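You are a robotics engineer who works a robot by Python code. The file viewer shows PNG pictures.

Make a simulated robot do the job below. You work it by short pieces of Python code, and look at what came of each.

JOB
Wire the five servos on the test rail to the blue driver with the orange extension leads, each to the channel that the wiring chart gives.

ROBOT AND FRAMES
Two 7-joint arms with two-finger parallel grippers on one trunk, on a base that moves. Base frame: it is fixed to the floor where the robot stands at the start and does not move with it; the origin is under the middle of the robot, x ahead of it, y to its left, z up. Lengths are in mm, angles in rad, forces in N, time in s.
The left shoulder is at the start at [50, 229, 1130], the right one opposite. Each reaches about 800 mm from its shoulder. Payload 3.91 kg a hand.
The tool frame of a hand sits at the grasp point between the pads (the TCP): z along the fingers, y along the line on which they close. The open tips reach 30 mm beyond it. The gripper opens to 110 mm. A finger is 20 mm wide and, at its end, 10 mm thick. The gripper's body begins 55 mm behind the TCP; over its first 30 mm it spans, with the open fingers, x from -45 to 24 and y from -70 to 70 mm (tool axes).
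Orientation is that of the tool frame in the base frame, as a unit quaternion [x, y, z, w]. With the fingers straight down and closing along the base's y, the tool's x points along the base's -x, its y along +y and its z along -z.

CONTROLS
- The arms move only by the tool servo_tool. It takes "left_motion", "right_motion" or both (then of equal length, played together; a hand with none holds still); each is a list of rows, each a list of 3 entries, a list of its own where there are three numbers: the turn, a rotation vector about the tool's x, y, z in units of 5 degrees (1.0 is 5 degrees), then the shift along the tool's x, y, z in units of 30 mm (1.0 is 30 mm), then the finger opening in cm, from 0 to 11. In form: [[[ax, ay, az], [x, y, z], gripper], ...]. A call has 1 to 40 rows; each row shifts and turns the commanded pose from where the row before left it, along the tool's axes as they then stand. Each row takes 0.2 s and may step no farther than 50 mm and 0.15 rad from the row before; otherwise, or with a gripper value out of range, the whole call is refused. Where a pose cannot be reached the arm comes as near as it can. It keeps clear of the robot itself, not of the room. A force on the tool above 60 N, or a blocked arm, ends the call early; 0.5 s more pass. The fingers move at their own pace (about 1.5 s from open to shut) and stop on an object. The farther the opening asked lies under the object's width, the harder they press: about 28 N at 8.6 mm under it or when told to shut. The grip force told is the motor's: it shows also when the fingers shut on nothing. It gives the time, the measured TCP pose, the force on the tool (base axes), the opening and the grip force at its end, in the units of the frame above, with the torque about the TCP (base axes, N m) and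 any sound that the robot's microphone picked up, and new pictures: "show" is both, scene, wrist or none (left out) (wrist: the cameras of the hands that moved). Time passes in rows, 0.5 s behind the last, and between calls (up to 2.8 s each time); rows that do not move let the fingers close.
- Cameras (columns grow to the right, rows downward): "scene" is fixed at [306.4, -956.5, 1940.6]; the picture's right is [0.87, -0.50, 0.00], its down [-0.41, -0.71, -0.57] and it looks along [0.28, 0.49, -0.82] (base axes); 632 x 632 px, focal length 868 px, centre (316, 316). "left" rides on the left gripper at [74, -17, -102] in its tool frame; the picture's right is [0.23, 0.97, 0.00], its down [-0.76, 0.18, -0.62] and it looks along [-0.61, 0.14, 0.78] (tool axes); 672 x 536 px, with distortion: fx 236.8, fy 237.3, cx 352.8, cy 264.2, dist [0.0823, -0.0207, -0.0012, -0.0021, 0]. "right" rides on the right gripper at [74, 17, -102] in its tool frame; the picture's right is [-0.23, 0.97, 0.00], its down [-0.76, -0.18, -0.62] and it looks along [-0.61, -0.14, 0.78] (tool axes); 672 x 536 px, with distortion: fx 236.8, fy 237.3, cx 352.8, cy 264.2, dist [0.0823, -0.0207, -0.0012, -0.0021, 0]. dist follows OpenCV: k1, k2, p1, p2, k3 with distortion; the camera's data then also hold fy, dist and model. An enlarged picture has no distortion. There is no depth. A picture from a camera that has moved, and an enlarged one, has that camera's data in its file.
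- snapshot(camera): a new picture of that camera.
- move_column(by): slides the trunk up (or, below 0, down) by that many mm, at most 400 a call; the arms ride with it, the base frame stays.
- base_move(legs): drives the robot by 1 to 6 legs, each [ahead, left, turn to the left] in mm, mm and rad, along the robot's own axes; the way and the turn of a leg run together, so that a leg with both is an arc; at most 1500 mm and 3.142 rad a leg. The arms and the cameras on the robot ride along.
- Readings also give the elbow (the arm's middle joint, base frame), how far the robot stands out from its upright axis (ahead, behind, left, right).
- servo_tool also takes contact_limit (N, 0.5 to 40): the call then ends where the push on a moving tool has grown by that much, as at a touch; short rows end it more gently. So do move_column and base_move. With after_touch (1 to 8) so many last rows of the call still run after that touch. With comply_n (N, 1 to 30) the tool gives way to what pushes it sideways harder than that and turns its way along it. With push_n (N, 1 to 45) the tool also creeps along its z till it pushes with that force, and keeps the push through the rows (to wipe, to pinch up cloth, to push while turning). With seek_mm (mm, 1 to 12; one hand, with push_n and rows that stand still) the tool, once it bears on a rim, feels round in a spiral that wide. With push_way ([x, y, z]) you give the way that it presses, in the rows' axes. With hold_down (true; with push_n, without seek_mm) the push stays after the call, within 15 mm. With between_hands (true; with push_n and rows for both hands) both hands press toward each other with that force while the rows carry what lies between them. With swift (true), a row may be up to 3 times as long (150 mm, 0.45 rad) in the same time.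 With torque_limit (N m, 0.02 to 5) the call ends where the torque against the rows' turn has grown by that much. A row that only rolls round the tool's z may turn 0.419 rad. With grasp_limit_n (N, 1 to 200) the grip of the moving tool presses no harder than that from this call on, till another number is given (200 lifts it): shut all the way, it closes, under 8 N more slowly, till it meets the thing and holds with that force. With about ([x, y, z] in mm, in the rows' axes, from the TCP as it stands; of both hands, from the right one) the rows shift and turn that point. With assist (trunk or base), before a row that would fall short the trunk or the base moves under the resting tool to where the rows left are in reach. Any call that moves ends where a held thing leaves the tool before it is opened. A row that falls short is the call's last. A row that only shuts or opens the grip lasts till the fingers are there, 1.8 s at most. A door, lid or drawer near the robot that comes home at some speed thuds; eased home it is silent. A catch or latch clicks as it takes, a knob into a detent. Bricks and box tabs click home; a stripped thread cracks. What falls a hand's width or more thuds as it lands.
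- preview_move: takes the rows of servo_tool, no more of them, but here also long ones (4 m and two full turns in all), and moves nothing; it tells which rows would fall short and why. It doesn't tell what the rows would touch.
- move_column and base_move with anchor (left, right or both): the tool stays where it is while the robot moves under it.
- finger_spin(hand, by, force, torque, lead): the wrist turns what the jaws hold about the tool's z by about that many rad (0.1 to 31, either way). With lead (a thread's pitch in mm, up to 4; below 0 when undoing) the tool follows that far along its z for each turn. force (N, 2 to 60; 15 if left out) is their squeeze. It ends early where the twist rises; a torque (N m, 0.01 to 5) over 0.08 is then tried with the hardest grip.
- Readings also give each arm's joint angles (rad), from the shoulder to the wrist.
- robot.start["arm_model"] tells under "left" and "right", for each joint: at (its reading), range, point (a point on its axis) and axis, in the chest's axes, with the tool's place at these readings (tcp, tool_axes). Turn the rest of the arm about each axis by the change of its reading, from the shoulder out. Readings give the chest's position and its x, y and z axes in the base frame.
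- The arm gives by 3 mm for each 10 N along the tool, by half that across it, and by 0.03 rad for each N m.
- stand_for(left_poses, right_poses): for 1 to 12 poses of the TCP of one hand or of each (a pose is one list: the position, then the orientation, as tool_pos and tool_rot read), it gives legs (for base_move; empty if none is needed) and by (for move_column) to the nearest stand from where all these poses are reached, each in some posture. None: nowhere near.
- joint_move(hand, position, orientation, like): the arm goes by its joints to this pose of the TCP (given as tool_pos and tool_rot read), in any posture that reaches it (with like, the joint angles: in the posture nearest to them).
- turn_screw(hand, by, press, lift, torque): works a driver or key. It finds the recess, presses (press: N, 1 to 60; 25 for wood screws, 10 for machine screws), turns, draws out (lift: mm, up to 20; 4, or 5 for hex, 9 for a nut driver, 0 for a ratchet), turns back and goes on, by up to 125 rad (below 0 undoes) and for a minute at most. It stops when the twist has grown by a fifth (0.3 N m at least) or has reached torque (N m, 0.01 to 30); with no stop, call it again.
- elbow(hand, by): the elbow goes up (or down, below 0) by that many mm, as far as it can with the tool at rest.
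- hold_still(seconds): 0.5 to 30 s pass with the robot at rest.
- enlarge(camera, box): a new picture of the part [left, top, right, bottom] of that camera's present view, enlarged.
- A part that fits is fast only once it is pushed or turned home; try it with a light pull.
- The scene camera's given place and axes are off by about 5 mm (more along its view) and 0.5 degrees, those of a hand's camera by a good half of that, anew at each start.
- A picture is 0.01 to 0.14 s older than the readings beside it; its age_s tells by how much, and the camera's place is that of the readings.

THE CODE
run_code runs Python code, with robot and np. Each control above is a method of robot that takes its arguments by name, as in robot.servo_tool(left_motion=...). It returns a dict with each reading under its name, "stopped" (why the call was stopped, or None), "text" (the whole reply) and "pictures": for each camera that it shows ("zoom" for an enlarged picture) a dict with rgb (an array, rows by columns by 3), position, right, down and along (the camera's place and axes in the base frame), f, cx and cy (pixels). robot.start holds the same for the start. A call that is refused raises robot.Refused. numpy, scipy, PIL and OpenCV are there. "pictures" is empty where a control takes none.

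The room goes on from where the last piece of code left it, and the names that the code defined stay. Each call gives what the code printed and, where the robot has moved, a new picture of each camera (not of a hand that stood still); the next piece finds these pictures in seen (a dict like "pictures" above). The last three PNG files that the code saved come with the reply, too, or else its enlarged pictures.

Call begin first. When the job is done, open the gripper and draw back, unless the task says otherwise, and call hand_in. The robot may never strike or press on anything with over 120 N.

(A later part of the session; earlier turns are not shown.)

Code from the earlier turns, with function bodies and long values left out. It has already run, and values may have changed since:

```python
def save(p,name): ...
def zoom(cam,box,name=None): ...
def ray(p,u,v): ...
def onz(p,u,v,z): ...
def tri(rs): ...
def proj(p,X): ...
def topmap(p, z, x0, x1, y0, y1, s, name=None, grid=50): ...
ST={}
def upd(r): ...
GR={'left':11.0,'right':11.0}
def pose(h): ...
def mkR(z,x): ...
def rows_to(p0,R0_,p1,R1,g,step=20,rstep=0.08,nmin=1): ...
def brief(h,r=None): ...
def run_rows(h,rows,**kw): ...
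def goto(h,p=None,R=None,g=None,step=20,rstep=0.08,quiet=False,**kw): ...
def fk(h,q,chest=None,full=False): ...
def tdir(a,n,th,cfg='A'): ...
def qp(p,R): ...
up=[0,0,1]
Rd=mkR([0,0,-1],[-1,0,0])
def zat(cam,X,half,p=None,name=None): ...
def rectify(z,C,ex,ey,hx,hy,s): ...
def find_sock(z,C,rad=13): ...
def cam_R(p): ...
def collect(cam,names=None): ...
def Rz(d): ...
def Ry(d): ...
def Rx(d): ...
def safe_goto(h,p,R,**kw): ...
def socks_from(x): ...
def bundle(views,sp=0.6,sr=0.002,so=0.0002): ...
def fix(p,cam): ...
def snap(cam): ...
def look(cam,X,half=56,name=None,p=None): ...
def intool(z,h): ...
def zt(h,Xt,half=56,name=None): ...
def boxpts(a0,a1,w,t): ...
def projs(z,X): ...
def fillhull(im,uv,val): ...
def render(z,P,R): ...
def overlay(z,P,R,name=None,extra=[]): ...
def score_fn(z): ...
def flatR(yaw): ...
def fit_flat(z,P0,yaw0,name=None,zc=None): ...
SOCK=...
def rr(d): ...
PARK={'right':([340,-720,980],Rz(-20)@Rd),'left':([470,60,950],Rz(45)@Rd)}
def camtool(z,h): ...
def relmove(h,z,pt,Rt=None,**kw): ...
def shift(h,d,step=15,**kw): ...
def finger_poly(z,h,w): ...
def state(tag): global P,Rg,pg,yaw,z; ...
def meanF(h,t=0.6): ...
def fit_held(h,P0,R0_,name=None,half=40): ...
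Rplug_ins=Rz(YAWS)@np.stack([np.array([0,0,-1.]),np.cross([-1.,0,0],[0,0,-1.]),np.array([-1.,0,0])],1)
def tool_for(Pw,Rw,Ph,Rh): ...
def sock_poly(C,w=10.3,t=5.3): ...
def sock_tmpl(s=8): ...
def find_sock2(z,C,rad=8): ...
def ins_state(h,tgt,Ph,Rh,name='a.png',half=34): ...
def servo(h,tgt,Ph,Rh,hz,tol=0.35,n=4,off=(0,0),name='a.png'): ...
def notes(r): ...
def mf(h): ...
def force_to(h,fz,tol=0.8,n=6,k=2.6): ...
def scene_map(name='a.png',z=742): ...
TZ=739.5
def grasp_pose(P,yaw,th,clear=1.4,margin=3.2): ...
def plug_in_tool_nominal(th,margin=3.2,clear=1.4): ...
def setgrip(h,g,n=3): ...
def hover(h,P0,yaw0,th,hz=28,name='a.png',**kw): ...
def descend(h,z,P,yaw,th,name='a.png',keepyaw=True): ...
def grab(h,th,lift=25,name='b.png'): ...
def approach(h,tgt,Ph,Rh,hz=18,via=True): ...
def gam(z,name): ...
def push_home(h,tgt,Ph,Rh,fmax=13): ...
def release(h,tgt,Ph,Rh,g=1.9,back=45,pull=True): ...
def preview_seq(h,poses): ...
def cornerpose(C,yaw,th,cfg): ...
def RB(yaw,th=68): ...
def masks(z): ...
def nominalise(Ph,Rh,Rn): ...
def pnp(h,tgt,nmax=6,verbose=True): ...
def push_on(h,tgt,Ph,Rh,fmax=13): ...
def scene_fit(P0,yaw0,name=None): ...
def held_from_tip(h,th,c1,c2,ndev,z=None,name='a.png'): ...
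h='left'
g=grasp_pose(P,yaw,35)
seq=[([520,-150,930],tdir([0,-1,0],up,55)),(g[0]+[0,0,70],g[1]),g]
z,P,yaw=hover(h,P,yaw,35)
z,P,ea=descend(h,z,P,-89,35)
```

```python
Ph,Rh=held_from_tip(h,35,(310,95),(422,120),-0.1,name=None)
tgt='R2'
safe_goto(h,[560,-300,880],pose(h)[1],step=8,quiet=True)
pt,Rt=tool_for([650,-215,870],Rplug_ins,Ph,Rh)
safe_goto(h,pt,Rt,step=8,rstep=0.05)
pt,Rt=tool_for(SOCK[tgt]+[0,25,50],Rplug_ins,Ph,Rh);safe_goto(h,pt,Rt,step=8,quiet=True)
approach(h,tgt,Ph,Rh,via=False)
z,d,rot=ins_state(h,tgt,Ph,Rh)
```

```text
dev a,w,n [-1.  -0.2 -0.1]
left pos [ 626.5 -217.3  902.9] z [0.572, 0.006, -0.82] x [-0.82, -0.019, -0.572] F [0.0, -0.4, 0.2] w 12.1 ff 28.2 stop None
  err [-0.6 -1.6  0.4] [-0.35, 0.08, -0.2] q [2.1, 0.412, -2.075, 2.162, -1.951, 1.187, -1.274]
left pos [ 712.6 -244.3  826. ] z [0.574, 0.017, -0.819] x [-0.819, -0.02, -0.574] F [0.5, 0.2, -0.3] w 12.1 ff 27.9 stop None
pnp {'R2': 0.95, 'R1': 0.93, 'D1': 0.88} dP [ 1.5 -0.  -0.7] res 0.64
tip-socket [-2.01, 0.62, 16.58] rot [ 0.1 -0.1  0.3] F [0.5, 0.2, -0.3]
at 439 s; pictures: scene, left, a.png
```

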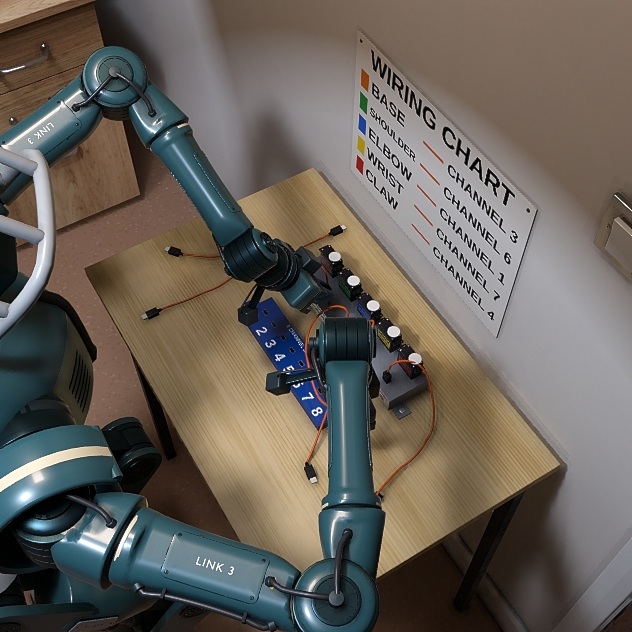

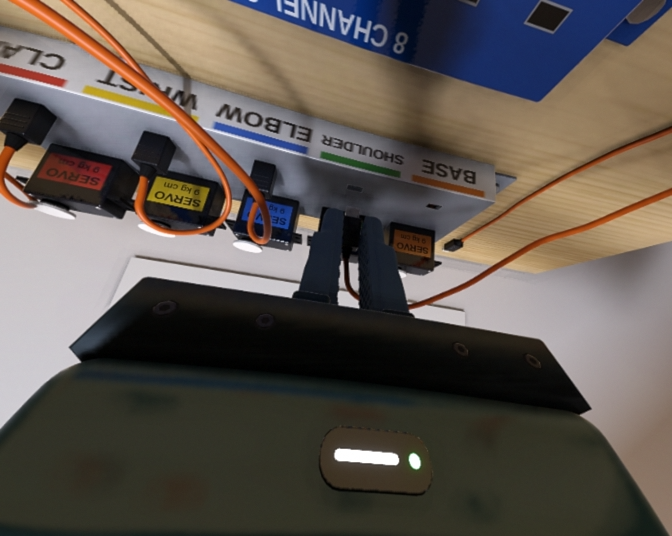

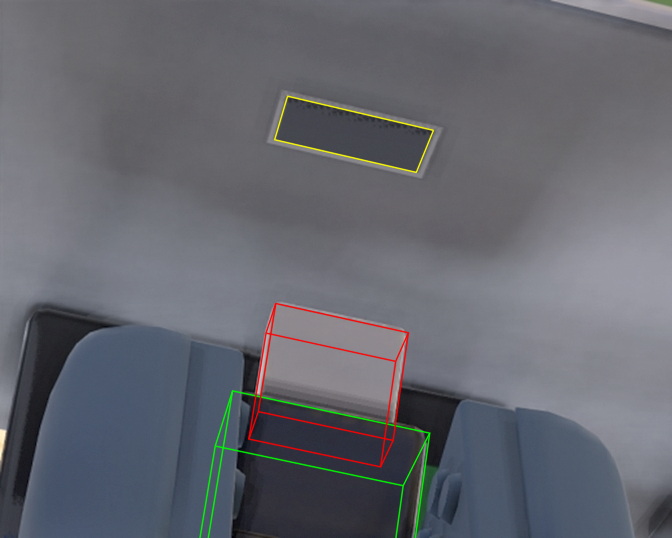

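```python
z,d,rot=servo(h,tgt,Ph,Rh,4,tol=0.55,off=(0.1,0.1))
r=shift(h,[0,0,-8.5],step=0.5,contact_limit=4)
z,d,rot=ins_state(h,tgt,Ph,Rh);gam(z,'b.png')
if d[2]<-1.0 and np.abs(d[:2]).max()<1.2:
    z,d=push_on(h,tgt,Ph,Rh)
```

```text
pnp {'R2': 0.95, 'R1': 0.93, 'D1': 0.89} dP [ 1.5 -0.  -0.7] res 0.64
tip-socket [-2.01, 0.62, 16.58] rot [ 0.1 -0.1  0.3] F [0.5, 0.2, -0.3]
pnp {'R2': 0.75, 'R1': 0.91, 'D2': 0.58, 'D1': 0.93} dP [0.1 0.4 1.3] res 0.22
tip-socket [0.44, 0.4, 3.35] rot [ 0.1 -0.1  0.3] F [0.0, -0.3, -1.4]
STOPPED stopped in row 10 (left hand): the force on the tool changed by as much as was asked; the commanded pose now lies on the row's line, as far along as the tool got
pnp {'R2': 0.54, 'R1': 0.92, 'D2': 0.75, 'D1': 0.95} dP [-0.6  0.8 -0.5] res 0.26
tip-socket [0.53, -1.03, -0.46] rot [0.1 0.1 0.2] F [-3.5, -0.8, 0.7]
at 443 s; pictures: scene, left, a.png, b.png
```

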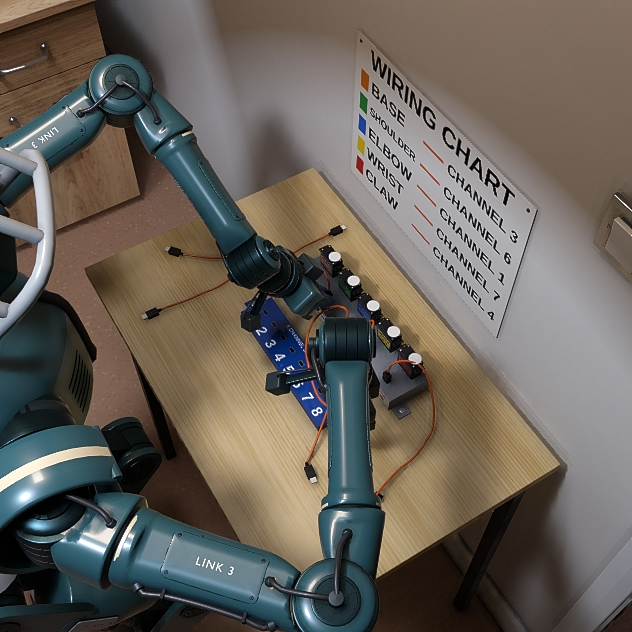

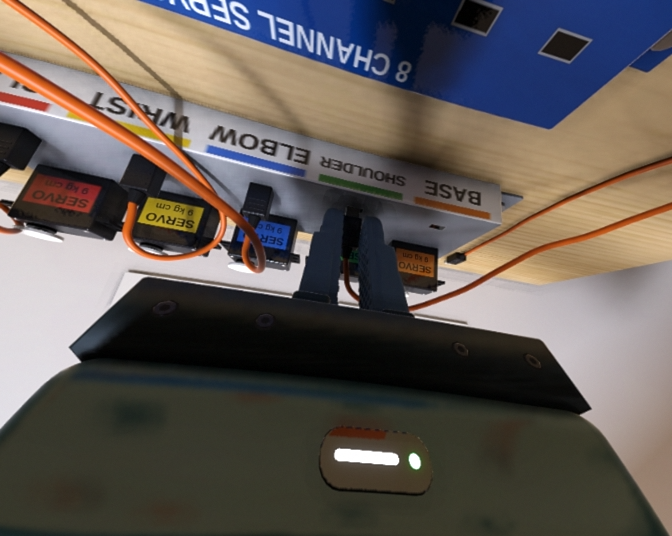

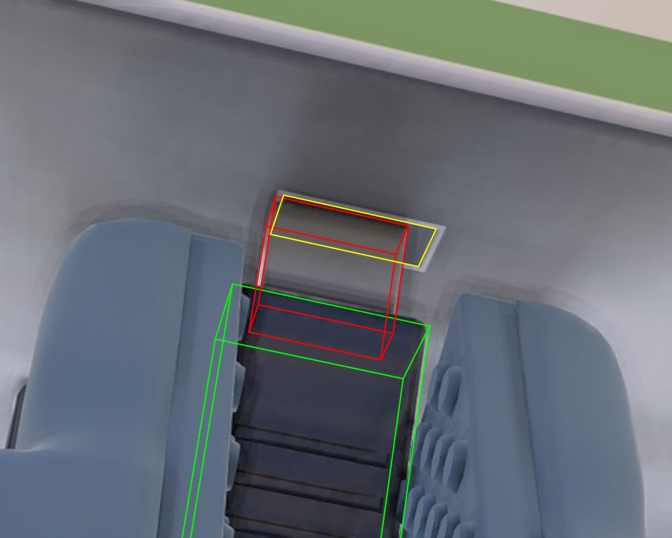

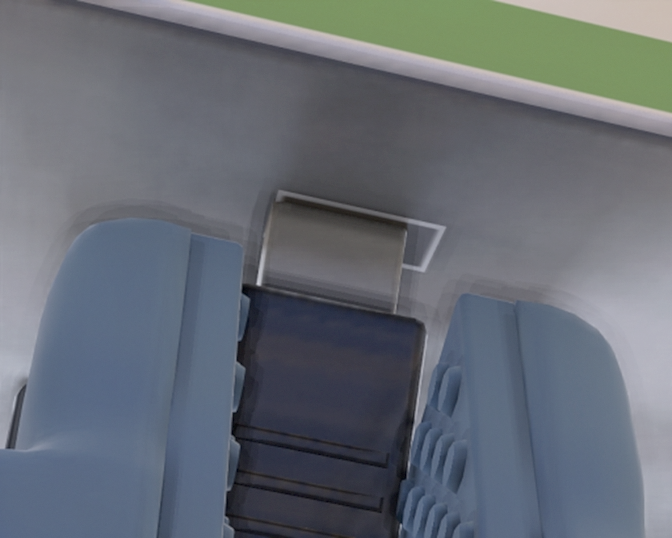

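```python
def enter(h,tgt,Ph,Rh,d,n=3):
    for i in range(n):
        if d[2]<-1.2: return True,d
        shift(h,[-d[0]*0.9,-d[1]*0.9,0.2])
        r=shift(h,[0,0,-3.5],step=0.5,contact_limit=4)
        z,d,rot=ins_state(h,tgt,Ph,Rh);gam(z,'b.png')
    return d[2]<-1.2,d
ok,d=enter(h,tgt,Ph,Rh,d+[0.3,0,0])
if ok and np.abs(d[:2]).max()<1.2: z,d=push_on(h,tgt,Ph,Rh)
```

```text
pnp {'R2': 0.6, 'R1': 0.93, 'D2': 0.75, 'D1': 0.94} dP [-0.1 -0.1  0.2] res 0.04
tip-socket [0.52, 0.61, -1.58] rot [ 0.2 -0.4  0.4] F [-0.6, 0.0, 4.2]
  F [-0.7  0.4  3.7] -> [-1.5, 1.0, 4.9] z 806.2
  F [-1.   0.2  5.1] -> [1.6, -0.9, 8.9] z 805.5
  F [ 1.7 -0.6  7.2] -> [-1.0, 1.3, 7.3] z 802.6
  F [-1.9  0.4  7.2] -> [-1.2, 0.4, 11.6] z 802.3
  F [-0.8  0.5 12.6] -> [-0.1, -0.6, 15.5] z 801.2
pnp {'R2': 0.45, 'R1': 0.94, 'D2': 0.75, 'D1': 0.95} dP [ 0.1  1.1 -0. ] res 0.09
tip-socket [0.43, 0.07, -8.07] rot [ 0.1 -1.4  0.4] F [0.5, 0.4, 15.6]
at 456 s; pictures: scene, left, a.png, b.png
```

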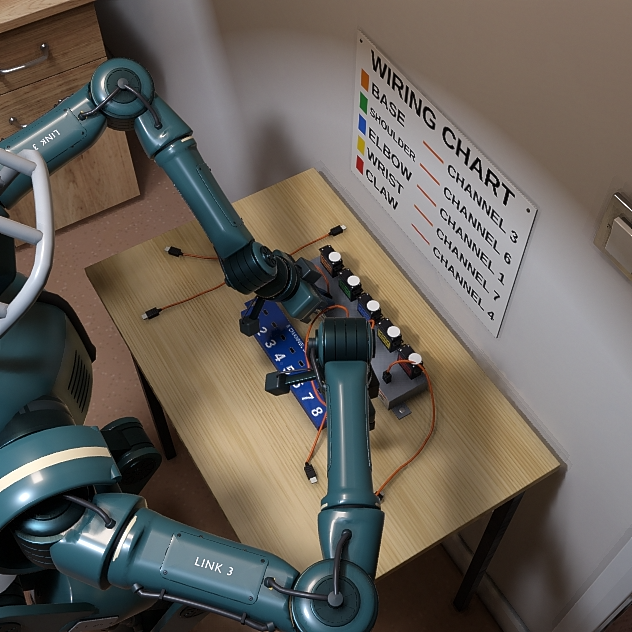

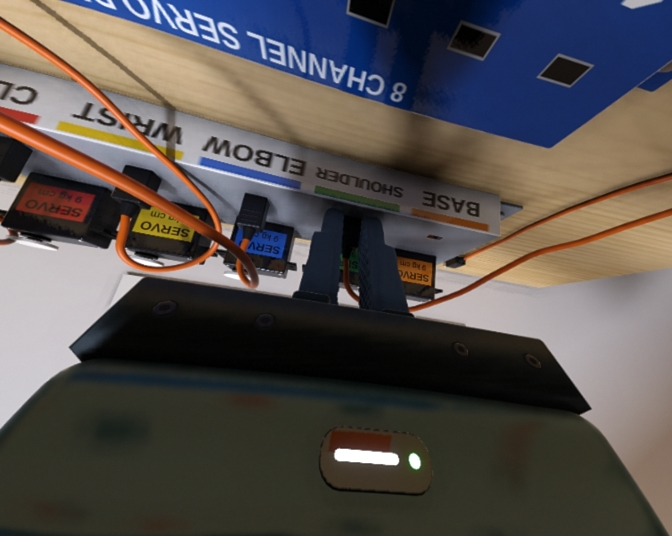

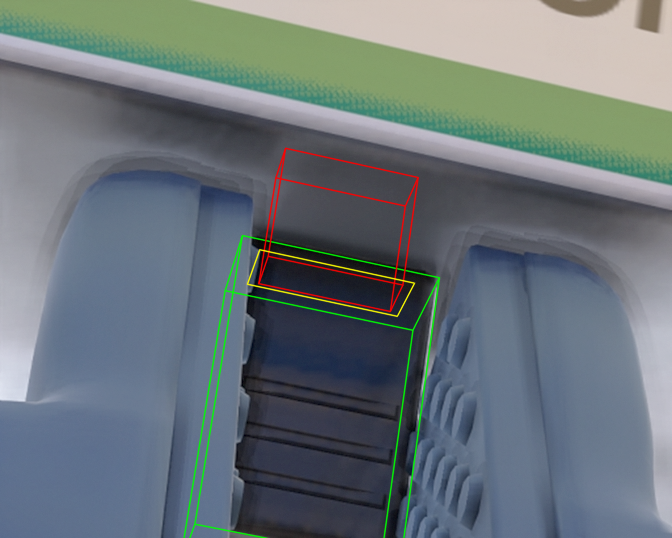

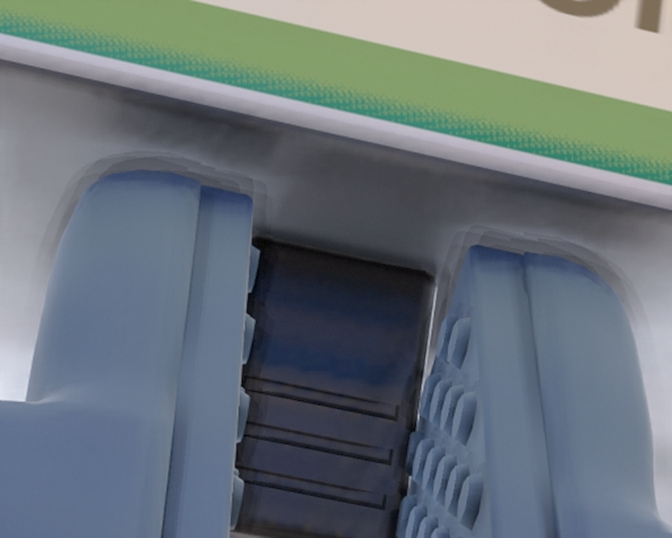

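```python
release(h,tgt,Ph,Rh)
pc,Rc=pose(h);shift(h,-Rc[:,2]*50+[-20,0,0],step=8);brief(h)
shift(h,[-30,30,60],step=10)
PARK['left']=([480,120,960],Rz(45)@Rd)
safe_goto(h,*PARK['left'],quiet=True)
scene_map('b.png')
```

```text
F [ 0.1  0.3 15.9]
  F [-0.6  0.2 10.3]
  F [ 2.2 -1.2  6.2]
  F [ 1.9 -1.2  2.2]
  F [1.8 0.9 0.5]
  F [ 2.1  1.8 -3.1]
pnp {'R2': 0.45, 'R1': 0.95, 'D2': 0.75, 'D1': 0.94} dP [0.3 0.1 0.5] res 0.43
tip-socket [0.24, 0.0, -7.87] rot [ 0.1 -0.1  0.3] F [3.0, -0.2, -3.2]
  F [ 3.5 -0.6 -3.8]
  F [-0.3  1.   4.7]
  F [-1.3  0.7  8. ]
  F [-1.4  1.   8. ]
  F [0.7 0.3 2.4]
left pos [ 716.4 -244.9  800.9] z [0.577, 0.017, -0.816] x [-0.816, -0.022, -0.578] F [0.7, -0.8, -0.6] w 18.7 ff 0.2 stop None
left pos [ 690.4 -244.4  838.6] z [0.577, 0.017, -0.816] x [-0.816, -0.022, -0.578] F [-0.5, 0.8, -0.2] w 18.7 ff 0.0 stop None
left pos [ 639.7 -246.   876.7] z [0.577, 0.017, -0.816] x [-0.816, -0.022, -0.578] F [0.2, -0.2, 0.6] w 18.7 ff 0.1 stop None
at 480 s; pictures: scene, left, a.png, b.png
```

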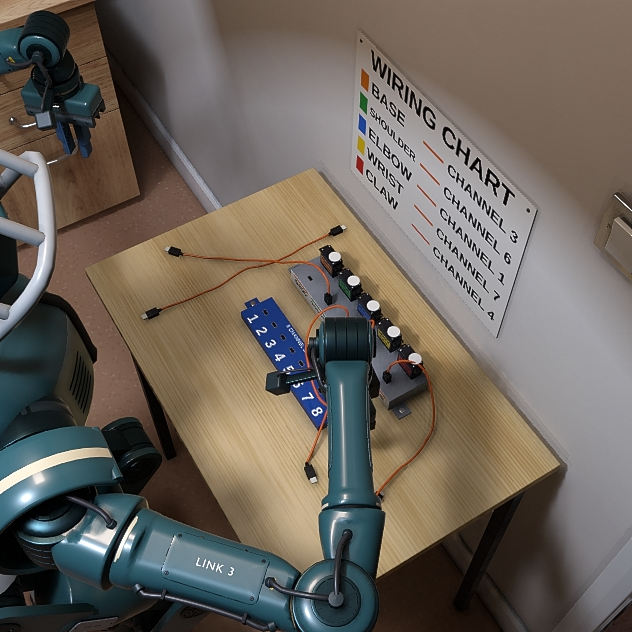

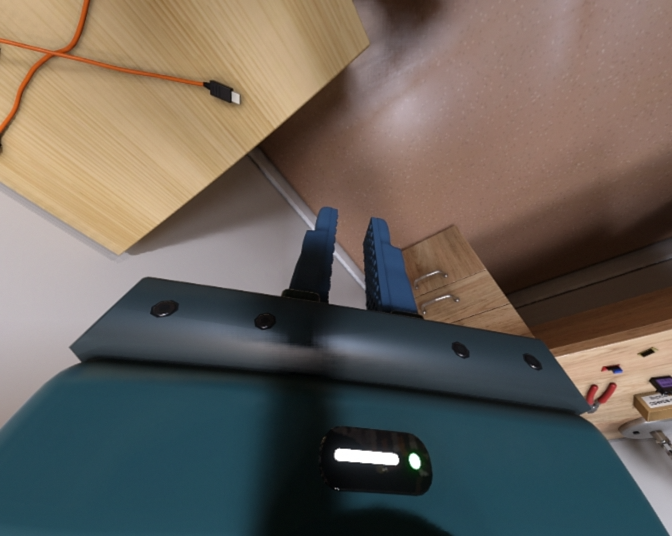

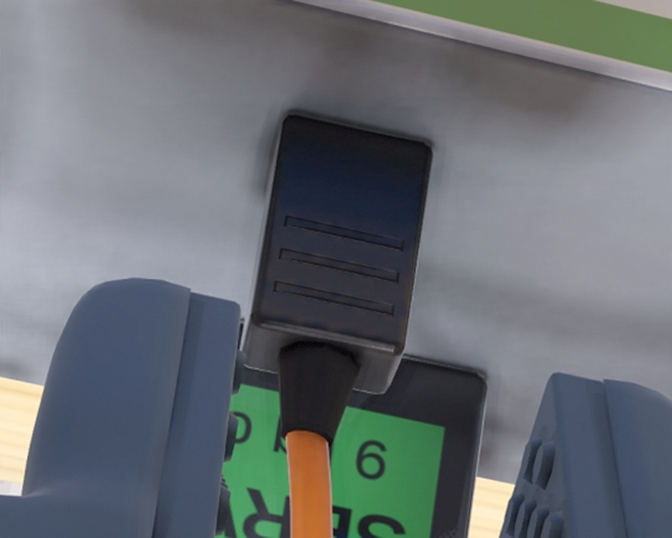

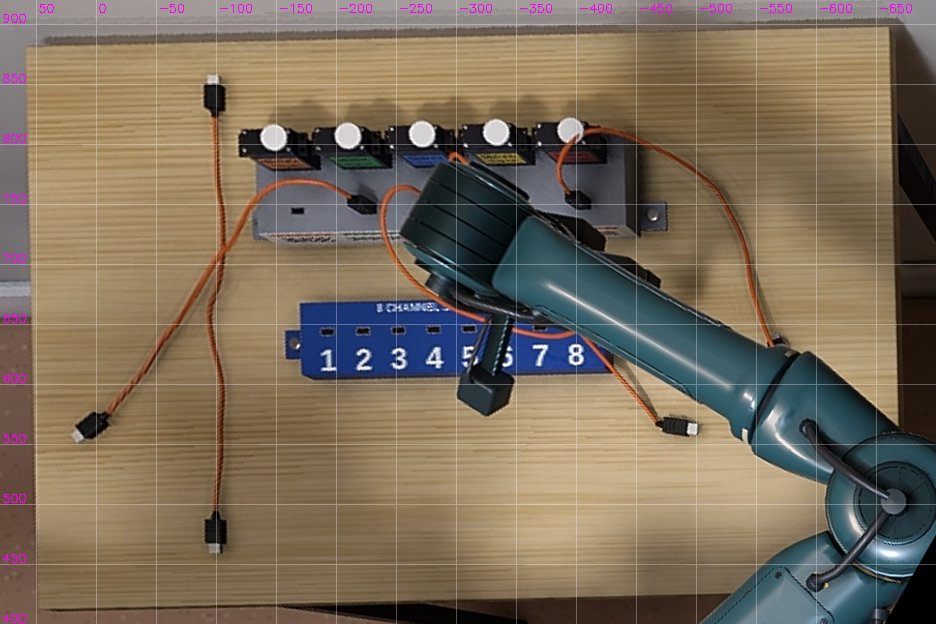

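```python
P,yaw=scene_fit([560,10,TZ+4],125,'b.png')
for th in(35,42,50):
    g=grasp_pose(P,yaw,th)
    print(th,end=' ');preview_seq('left',[([560,20,930],Rz(-20)@Rd),(g[0]+[0,0,70],g[1]),g])
g=grasp_pose(P,yaw,40)
print('long way',end=' ');preview_seq('left',[([560,20,930],Rz(130)@Rd),([560,20,930],Rz(220)@Rd),(g[0]+[0,0,70],g[1]),g])
print(robot.stand_for(left_poses=[qp(*g)])['text'])
for th in(35,42,50):
    g=grasp_pose([470,-98,743.5],180,th)
    print('B',th,end=' ');preview_seq('left',[([520,-60,930],Rd),(g[0]+[0,0,70],g[1]),g])
```

```text
plug [559.3   8.5 743.5] yaw 129.0 q 0.60
35 [3, 6, 7] left hand would fall short: row 7 (row 7: joint 6, 7 at its end (1 is at the shoulder); short by 24.0 mm and 0.0 rad; another posture of the arm reaches the last pose; with assist the robot looks for a place from which the rows are in reach)
42 [3, 5, 6] every row is in reach
50 [3, 5, 6] every row is in reach
long way [3, 7, 11, 12] left hand would fall short: row 11, 12 (row 11: joint 3, 7 at its end (1 is at the shoulder); short by 10.0 mm and 0.157 rad; another posture of the arm reaches the last pose; with assist the robot looks for a place from which the rows are in reach)
legs: []
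by: 0.0
B 35 [2, 4, 5] every row is in reach
B 42 [2, 4, 5] every row is in reach
B 50 [2, 4, 5] every row is in reach
at 480 s; pictures: scene, b.png
```

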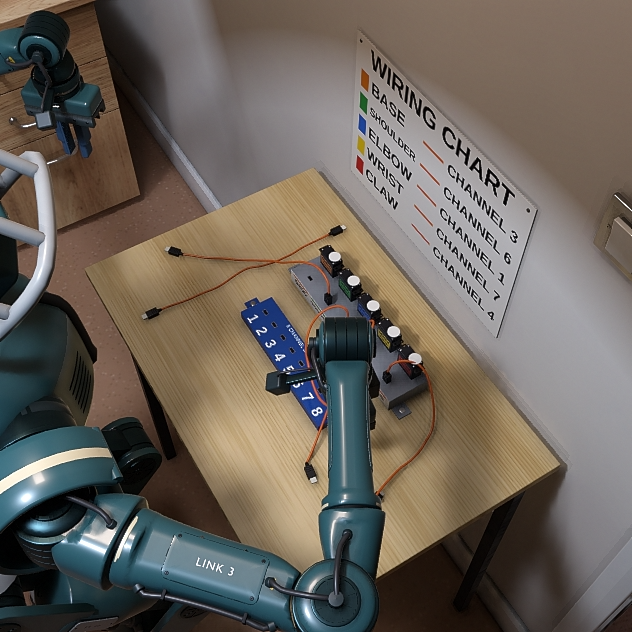

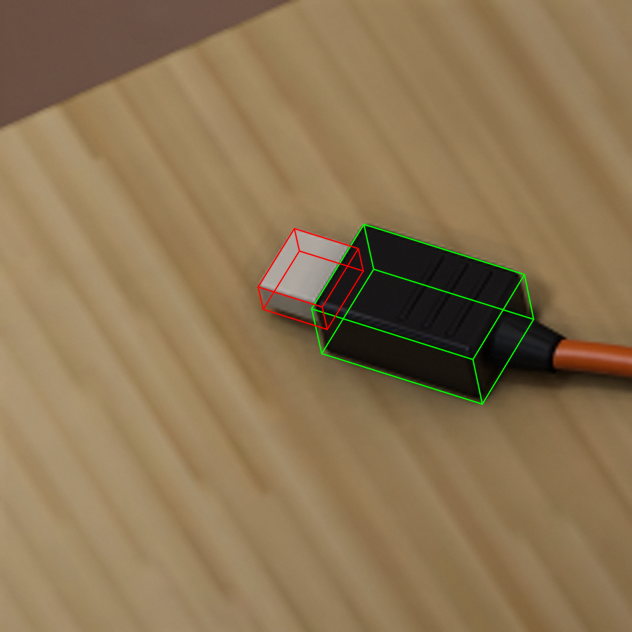

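```python
h='left';GR[h]=2.1
g=grasp_pose(P,yaw,44)
safe_goto(h,[560,20,930],Rz(-20)@Rd,quiet=True)
safe_goto(h,g[0]+[0,0,70],g[1],quiet=True)
z,P,yaw=hover(h,P,yaw,44)
```

```text
plug [561.9   9.2 743.5] yaw 128.1 q 0.85
left pos [576.  -16.8 795.4] z [-0.457, 0.563, -0.689] x [-0.427, 0.541, 0.725] F [-0.5, -0.6, 0.4] w 21.2 ff 0.0 stop None
elbow [511.1, 94.9, 1067.5] [1.62, 0.571, -2.086, 1.618, -1.438, 1.885, -3.016]
at 488 s; pictures: scene, left, a.png
```

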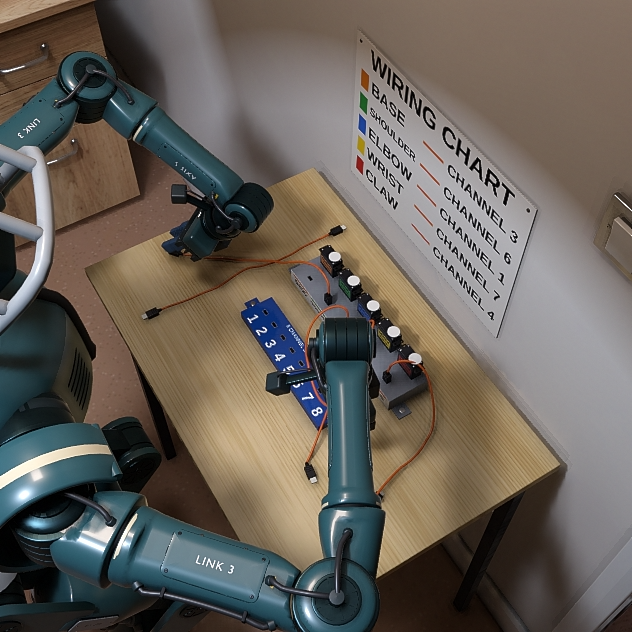

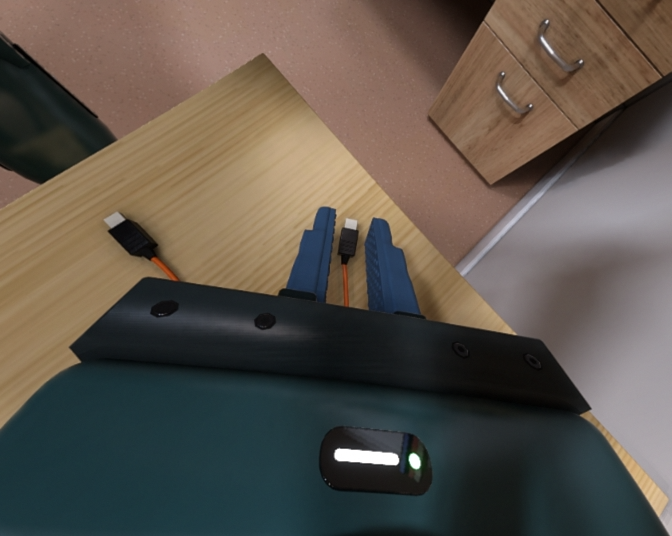

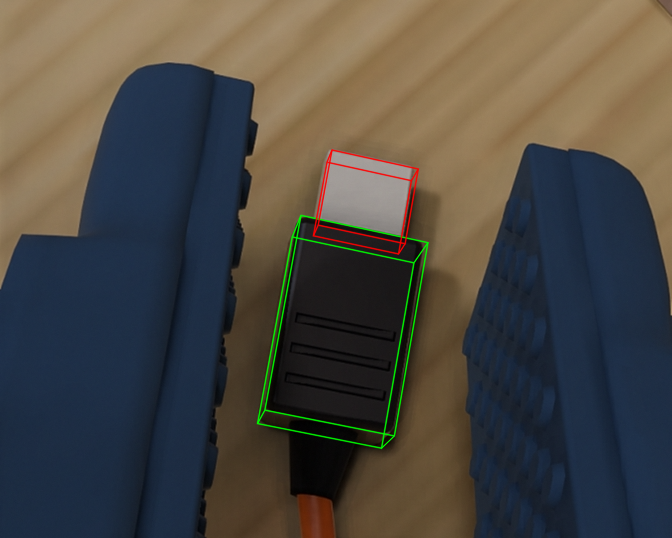

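```python
z,P,ea=descend(h,z,P,132.5,44)
print(ST[h+'_joint angles'])
if abs(ea[0])<1.3 and abs(ea[1])<2.5:
    Ph,Rh,Rn=grab(h,44)
```

```text
plug [559.2   9.1 743.5] yaw 129.0 q 0.83
  e(a,w,z) [ -1.    0.2 -12.5]
plug [561.9   9.8 743.5] yaw 128.8 q 0.83
  e(a,w,z) [  0.2  -0.6 -11.5]
STOPPED stopped in row 11 (left hand): the force on the tool changed by as much as was asked; the commanded pose now lies on the row's line, as far along as the tool got
  corner z 742.2270524434998 F [0.7, -1.7, 0.5]
plug [560.9   8.9 744.9] yaw 128.9 q 0.83
  e(a,w,z) [0.6 0.3 0.1]
[1.545, 0.557, -2.066, 1.525, -1.456, 1.859, -3.011]
left pos [582.2 -14.5 768.1] z [-0.489, 0.532, -0.691] x [-0.464, 0.513, 0.722] F [0.1, -0.4, 1.5] w 12.4 ff 27.9 stop None
left pos [582.6 -15.4 792.7] z [-0.491, 0.531, -0.691] x [-0.463, 0.513, 0.723] F [1.3, -0.3, -0.4] w 12.4 ff 27.7 stop None
held dev a,w,n,pitch,yaw [-0.6  0.1 -0.2  1.8  0.3] P [ 3.2 -0.1 40.2]
at 496 s; pictures: scene, left, a.png, b.png
```

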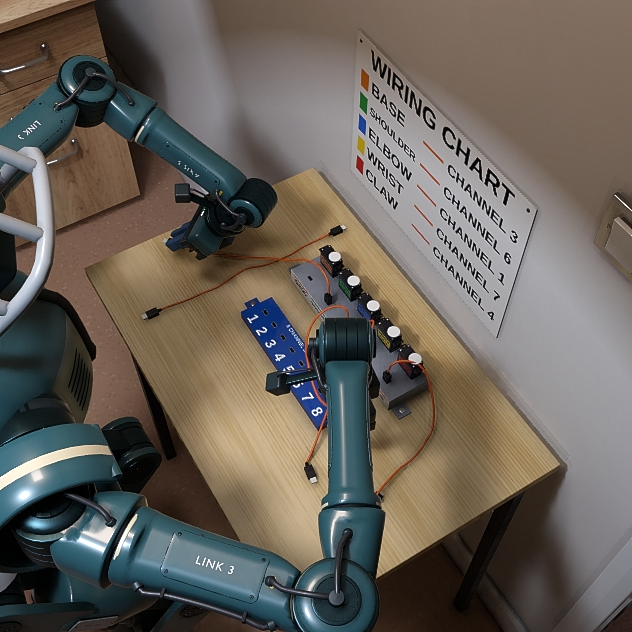

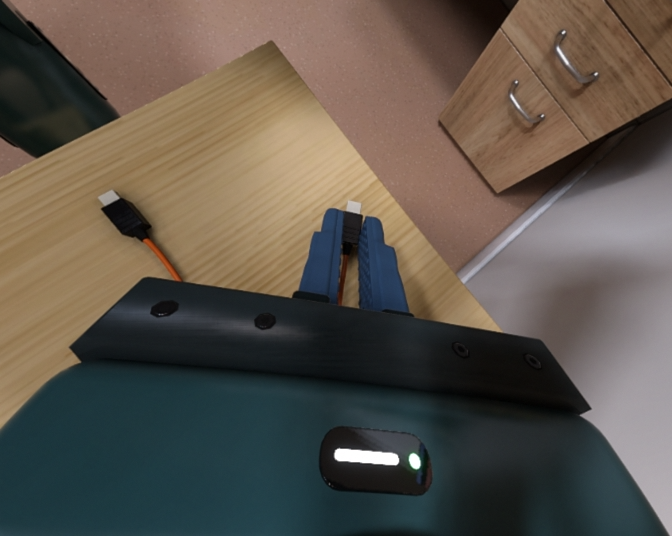

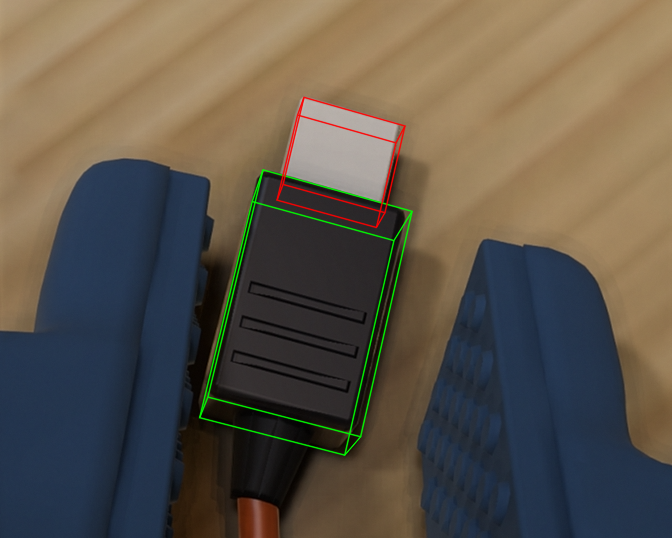

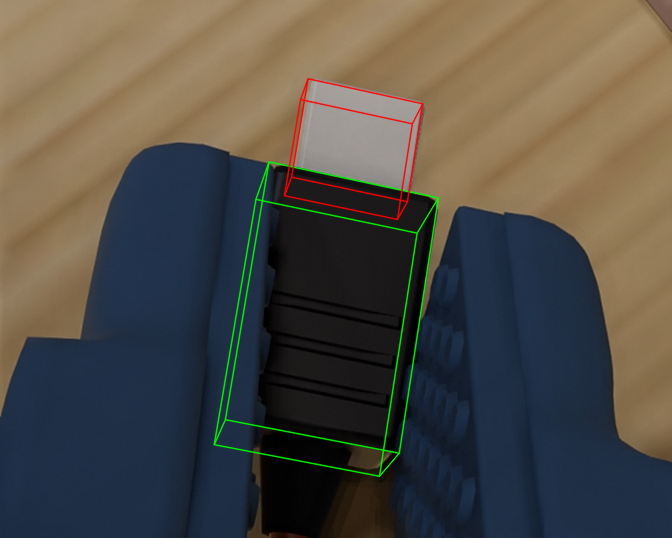

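```python
Ph,Rh=held_from_tip(h,44,(308,79),(423,103),-0.3,name=None)
r=goto('right',[705,-550,905],tdir(Rz(170)[:,0],up,90),step=6,contact_limit=3,quiet=True);brief('right')
tgt='D6'
seq=[([610,-50,860],tdir(Rz(150)[:,0],up,60)),tool_for([630,-140,950],Rplug_ins,Ph,Rh),tool_for([640,-290,980],Rplug_ins,Ph,Rh),tool_for([645,-350,940],Rplug_ins,Ph,Rh)]
preview_seq(h,seq)
for p,R in seq[:3]:
    r=goto(h,p,R,step=6,rstep=0.04,contact_limit=3,quiet=True);brief(h)
    if r['stopped']:break
zoom('scene',[200,170,460,430],'a.png');save(snap('right'),'b.png')
```

```text
dev a,w,n [-0.6  0.1 -0.3]
right pos [ 704.1 -551.6  905.6] z [-0.0, -0.002, -1.0] x [-0.985, 0.171, -0.0] F [0.3, 0.0, -0.2] w 11.7 ff 27.7 stop None
[1, 4, 6, 7] every row is in reach
left pos [609.5 -49.5 861.9] z [-0.432, 0.254, -0.866] x [-0.749, 0.434, 0.501] F [-0.2, 0.8, 0.1] w 12.4 ff 27.9 stop None
left pos [ 605.6 -139.8  982.2] z [0.694, 0.015, -0.72] x [-0.72, -0.022, -0.694] F [0.0, 0.5, 0.4] w 12.4 ff 28.6 stop None
left pos [ 614.9 -291.7 1010.7] z [0.694, 0.018, -0.72] x [-0.72, -0.023, -0.694] F [-0.1, -0.3, -0.8] w 12.4 ff 27.9 stop None
at 519 s; pictures: scene, right, left, a.png, b.png
```

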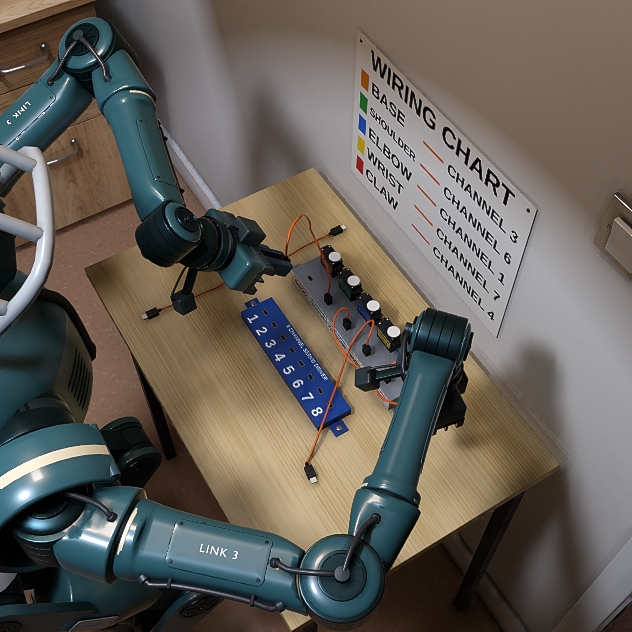

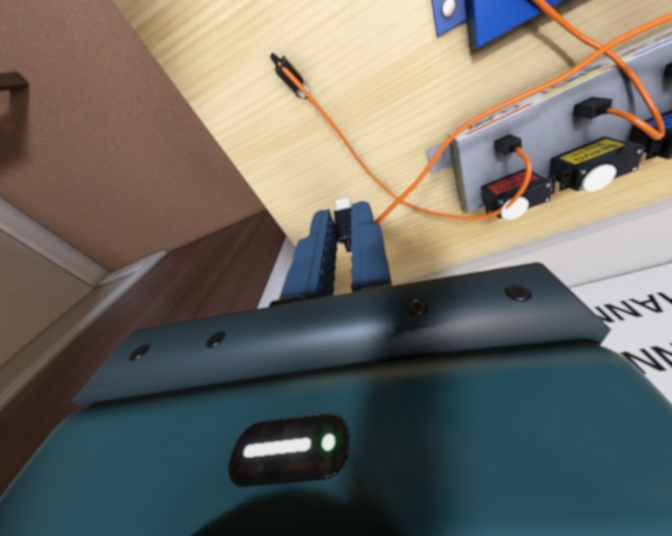

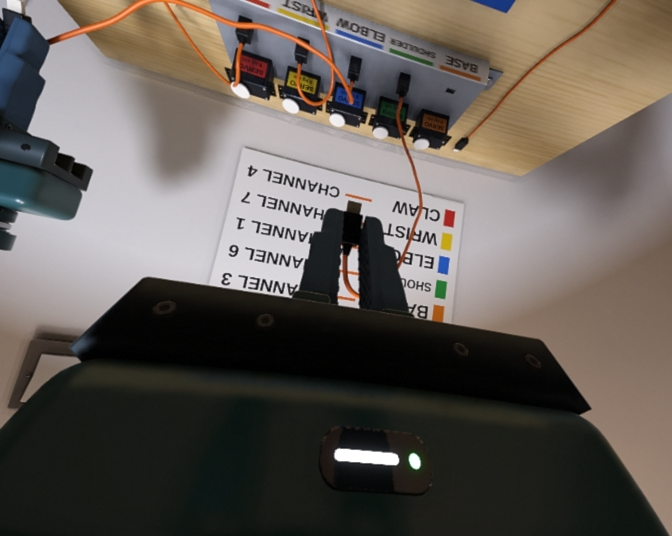

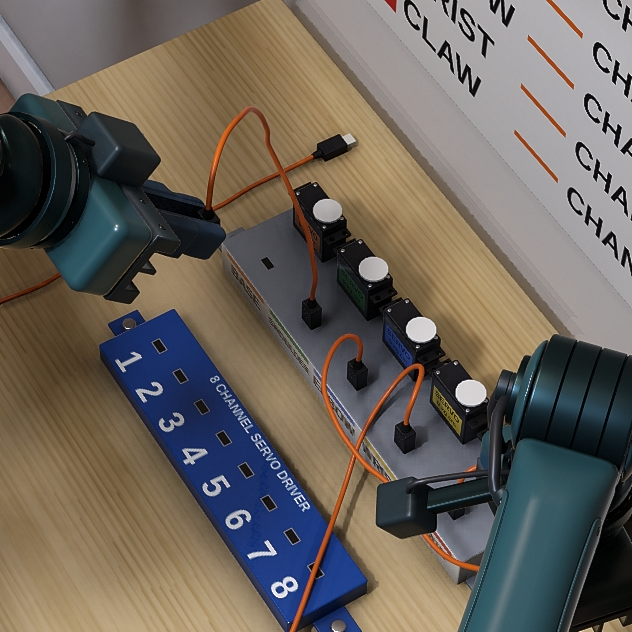

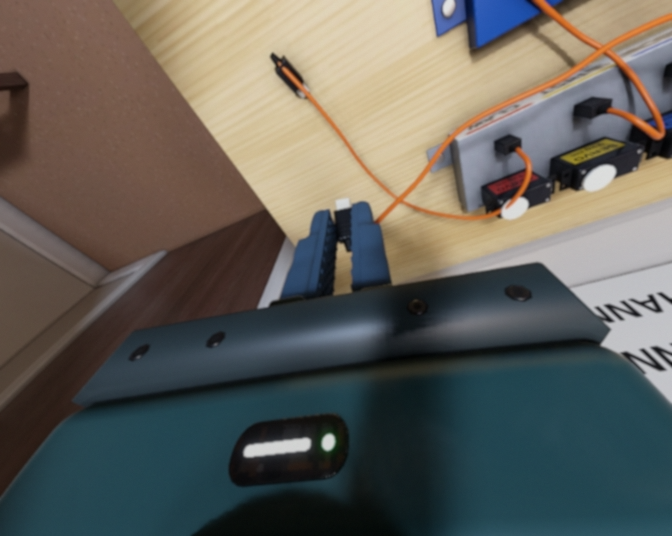

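```python
p,R=seq[3];goto(h,p,R,step=6,contact_limit=3,quiet=True)
pt,Rt=tool_for(SOCK[tgt]+[0,0,70],Rplug_ins,Ph,Rh);goto(h,pt,Rt,step=6,contact_limit=3,quiet=True)
approach(h,tgt,Ph,Rh,via=False)
z,d,rot=ins_state(h,tgt,Ph,Rh)
zoom('scene',[200,200,460,460],'b.png');
```

```text
left pos [ 615.9 -349.   814.2] z [0.689, 0.017, -0.725] x [-0.725, -0.01, -0.689] F [0.2, 0.8, 0.9] w 12.4 ff 27.6 stop None
pnp {'D6': 0.78, 'D5': 0.87, 'D7': 0.87, 'D4': 0.92, 'D8': 0.58, 'D3': 0.92, 'D2': 0.86, 'D1': 0.88} dP [0.7 0.6 0.8] res 0.14
tip-socket [-4.53, 0.09, 16.15] rot [ 0.2  0.4 -0. ] F [0.2, 0.8, 0.9]
at 529 s; pictures: scene, left, a.png, b.png
```

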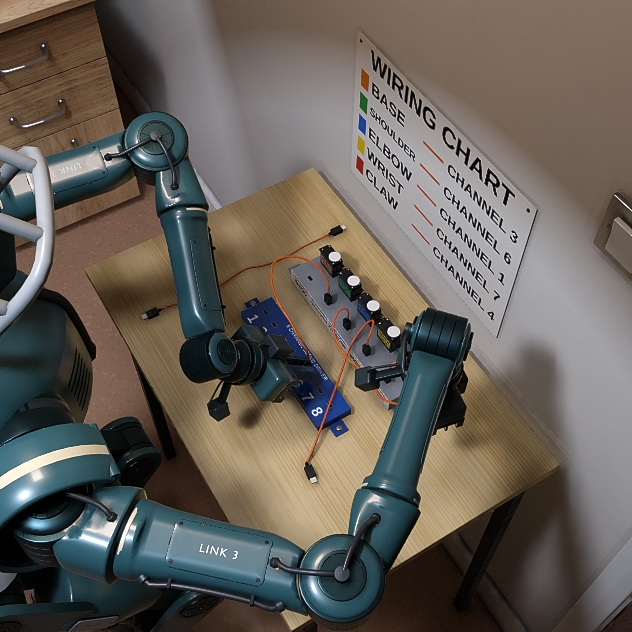

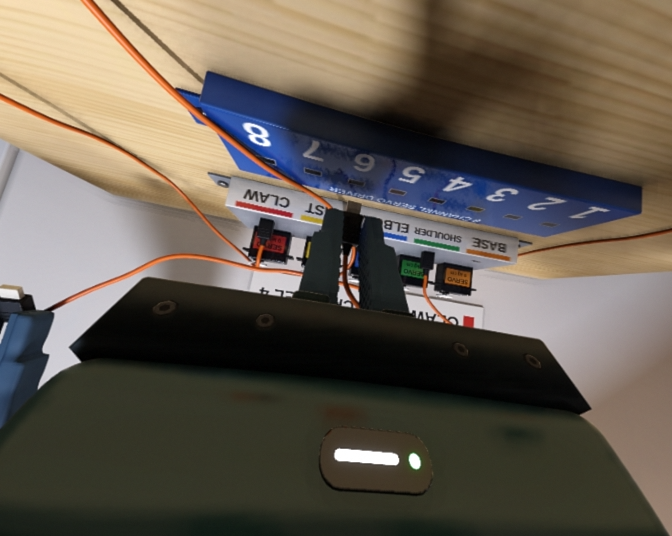

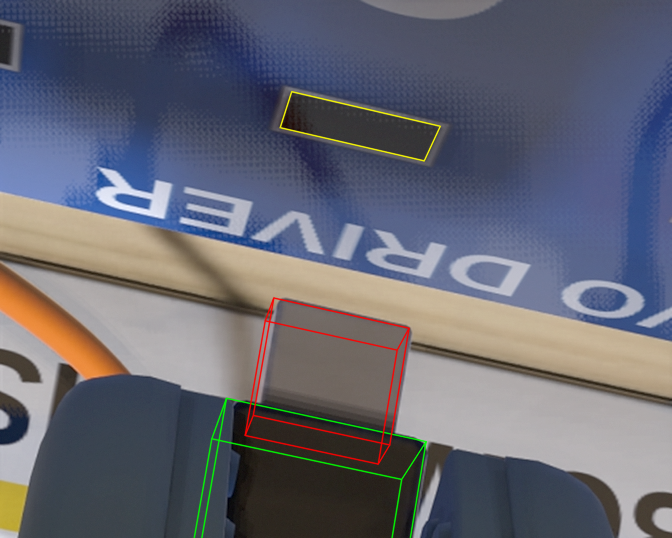

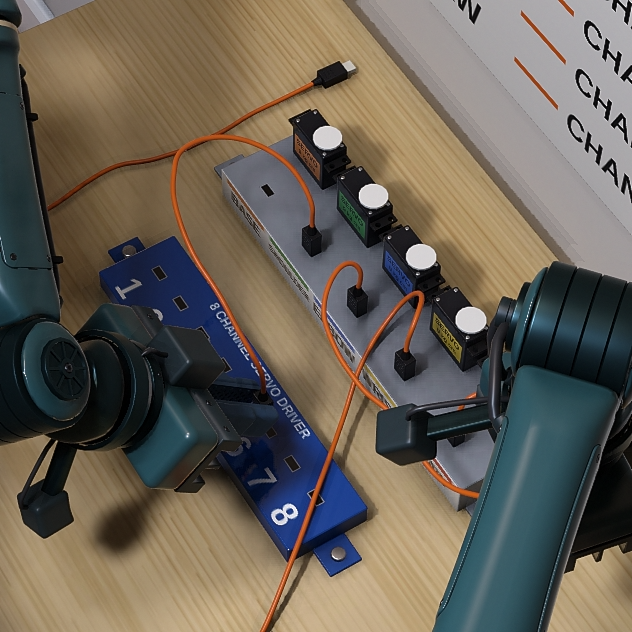

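```python
def insert(h,tgt,Ph,Rh,off=(0.1,0.1)):
    z,d,rot=servo(h,tgt,Ph,Rh,4,tol=0.55,off=off,n=3)
    r=shift(h,[off[0]-d[0],off[1]-d[1],0][:2]+[-1.0]) if np.abs(d[:2]-off).max()>0.8 else None
    r=shift(h,[0,0,-8.5],step=0.5,contact_limit=4)
    z,d,rot=ins_state(h,tgt,Ph,Rh);gam(z,'b.png')
    ok,d=enter(h,tgt,Ph,Rh,d)
    if ok and np.abs(d[:2]).max()<1.3: z,d=push_on(h,tgt,Ph,Rh)
    return z,d
z,d=insert(h,tgt,Ph,Rh)
```

```text
pnp {'D6': 0.78, 'D5': 0.87, 'D7': 0.87, 'D4': 0.92, 'D8': 0.58, 'D3': 0.92, 'D2': 0.86, 'D1': 0.88} dP [0.7 0.6 0.8] res 0.14
tip-socket [-4.53, 0.09, 16.15] rot [ 0.2  0.4 -0. ] F [0.2, 0.8, 0.9]
pnp {'D6': 0.63, 'D5': 0.82, 'D7': 0.81, 'D4': 0.88, 'D8': 0.53, 'D3': 0.9, 'D2': 0.85, 'D1': 0.87} dP [-0.6  0.7  1.1] res 0.24
tip-socket [0.04, 0.82, 5.71] rot [ 0.2  0.3 -0. ] F [0.3, 0.0, -0.1]
pnp {'D6': 0.53, 'D5': 0.82, 'D7': 0.85, 'D4': 0.88, 'D8': 0.51, 'D3': 0.91, 'D2': 0.85, 'D1': 0.87} dP [-0.2 -0.6  0.8] res 0.24
tip-socket [0.13, 0.9, 3.42] rot [0.2 0.4 0. ] F [0.7, -0.1, 0.1]
pnp {'D6': 0.58, 'D5': 0.86, 'D7': 0.82, 'D4': 0.9, 'D8': 0.53, 'D3': 0.94, 'D2': 0.88, 'D1': 0.89} dP [-0.6 -0.5  0.2] res 0.24
tip-socket [0.32, -0.72, 4.37] rot [ 0.2  0.4 -0. ] F [0.4, -0.9, -0.4]
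STOPPED stopped in row 7 (left hand): the force on the tool changed by as much as was asked; the commanded pose now lies on the row's line, as far along as the tool got
pnp {'D6': 0.6, 'D5': 0.83, 'D7': 0.84, 'D4': 0.89, 'D8': 0.49, 'D3': 0.92, 'D2': 0.87, 'D1': 0.88} dP [0.3 0.1 0.5] res 0.29
tip-socket [-0.29, -0.79, 0.31] rot [0.3 0.6 0. ] F [-2.2, 1.6, 0.8]
pnp {'D6': 0.61, 'D5': 0.83, 'D7': 0.86, 'D4': 0.9, 'D8': 0.49, 'D3': 0.92, 'D2': 0.89, 'D1': 0.89} dP [-1.8  0.6 -0.2] res 0.30
tip-socket [-0.38, 0.04, -0.4] rot [ 0.2  0.4 -0. ] F [-2.4, 1.7, 0.9]
STOPPED stopped in row 6 (left hand): the force on the tool changed by as much as was asked; the commanded pose now lies on the row's line, as far along as the tool got
pnp {'D6': 0.56, 'D5': 0.8, 'D7': 0.86, 'D4': 0.86, 'D8': 0.47, 'D3': 0.89, 'D2': 0.86, 'D1': 0.87} dP [0.1 0.8 0.3] res 0.38
tip-socket [-0.29, -0.6, -2.4] rot [ 0.1  0.7 -0. ] F [-2.8, -1.1, -1.5]
  F [-2.8 -1.  -2. ] -> [-4.3, -2.0, 5.3] z 794.6
  F [-4.4 -1.7  4.7] -> [-5.8, -0.7, 7.1] z 793.5
  F [-5.1 -0.6  7.1] -> [-1.3, 0.5, 6.1] z 788.6
  F [-1.9  0.9  5.8] -> [-0.7, -0.1, 11.8] z 787.2
  F [-1.4  0.1 11.8] -> [-3.1, 1.4, 16.1] z 787.0
pnp {'D6': 0.5, 'D5': 0.51, 'D7': 0.78, 'D4': 0.77, 'D8': 0.49, 'D3': 0.49, 'D2': 0.84, 'D1': 0.85} dP [-0.6  0.2  0.4] res 0.40
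tip-socket [0.8, 0.53, -8.34] rot [ 0.2 -0.9  0.3] F [-4.7, 2.1, 16.4]
at 548 s; pictures: scene, left, a.png, b.png
```

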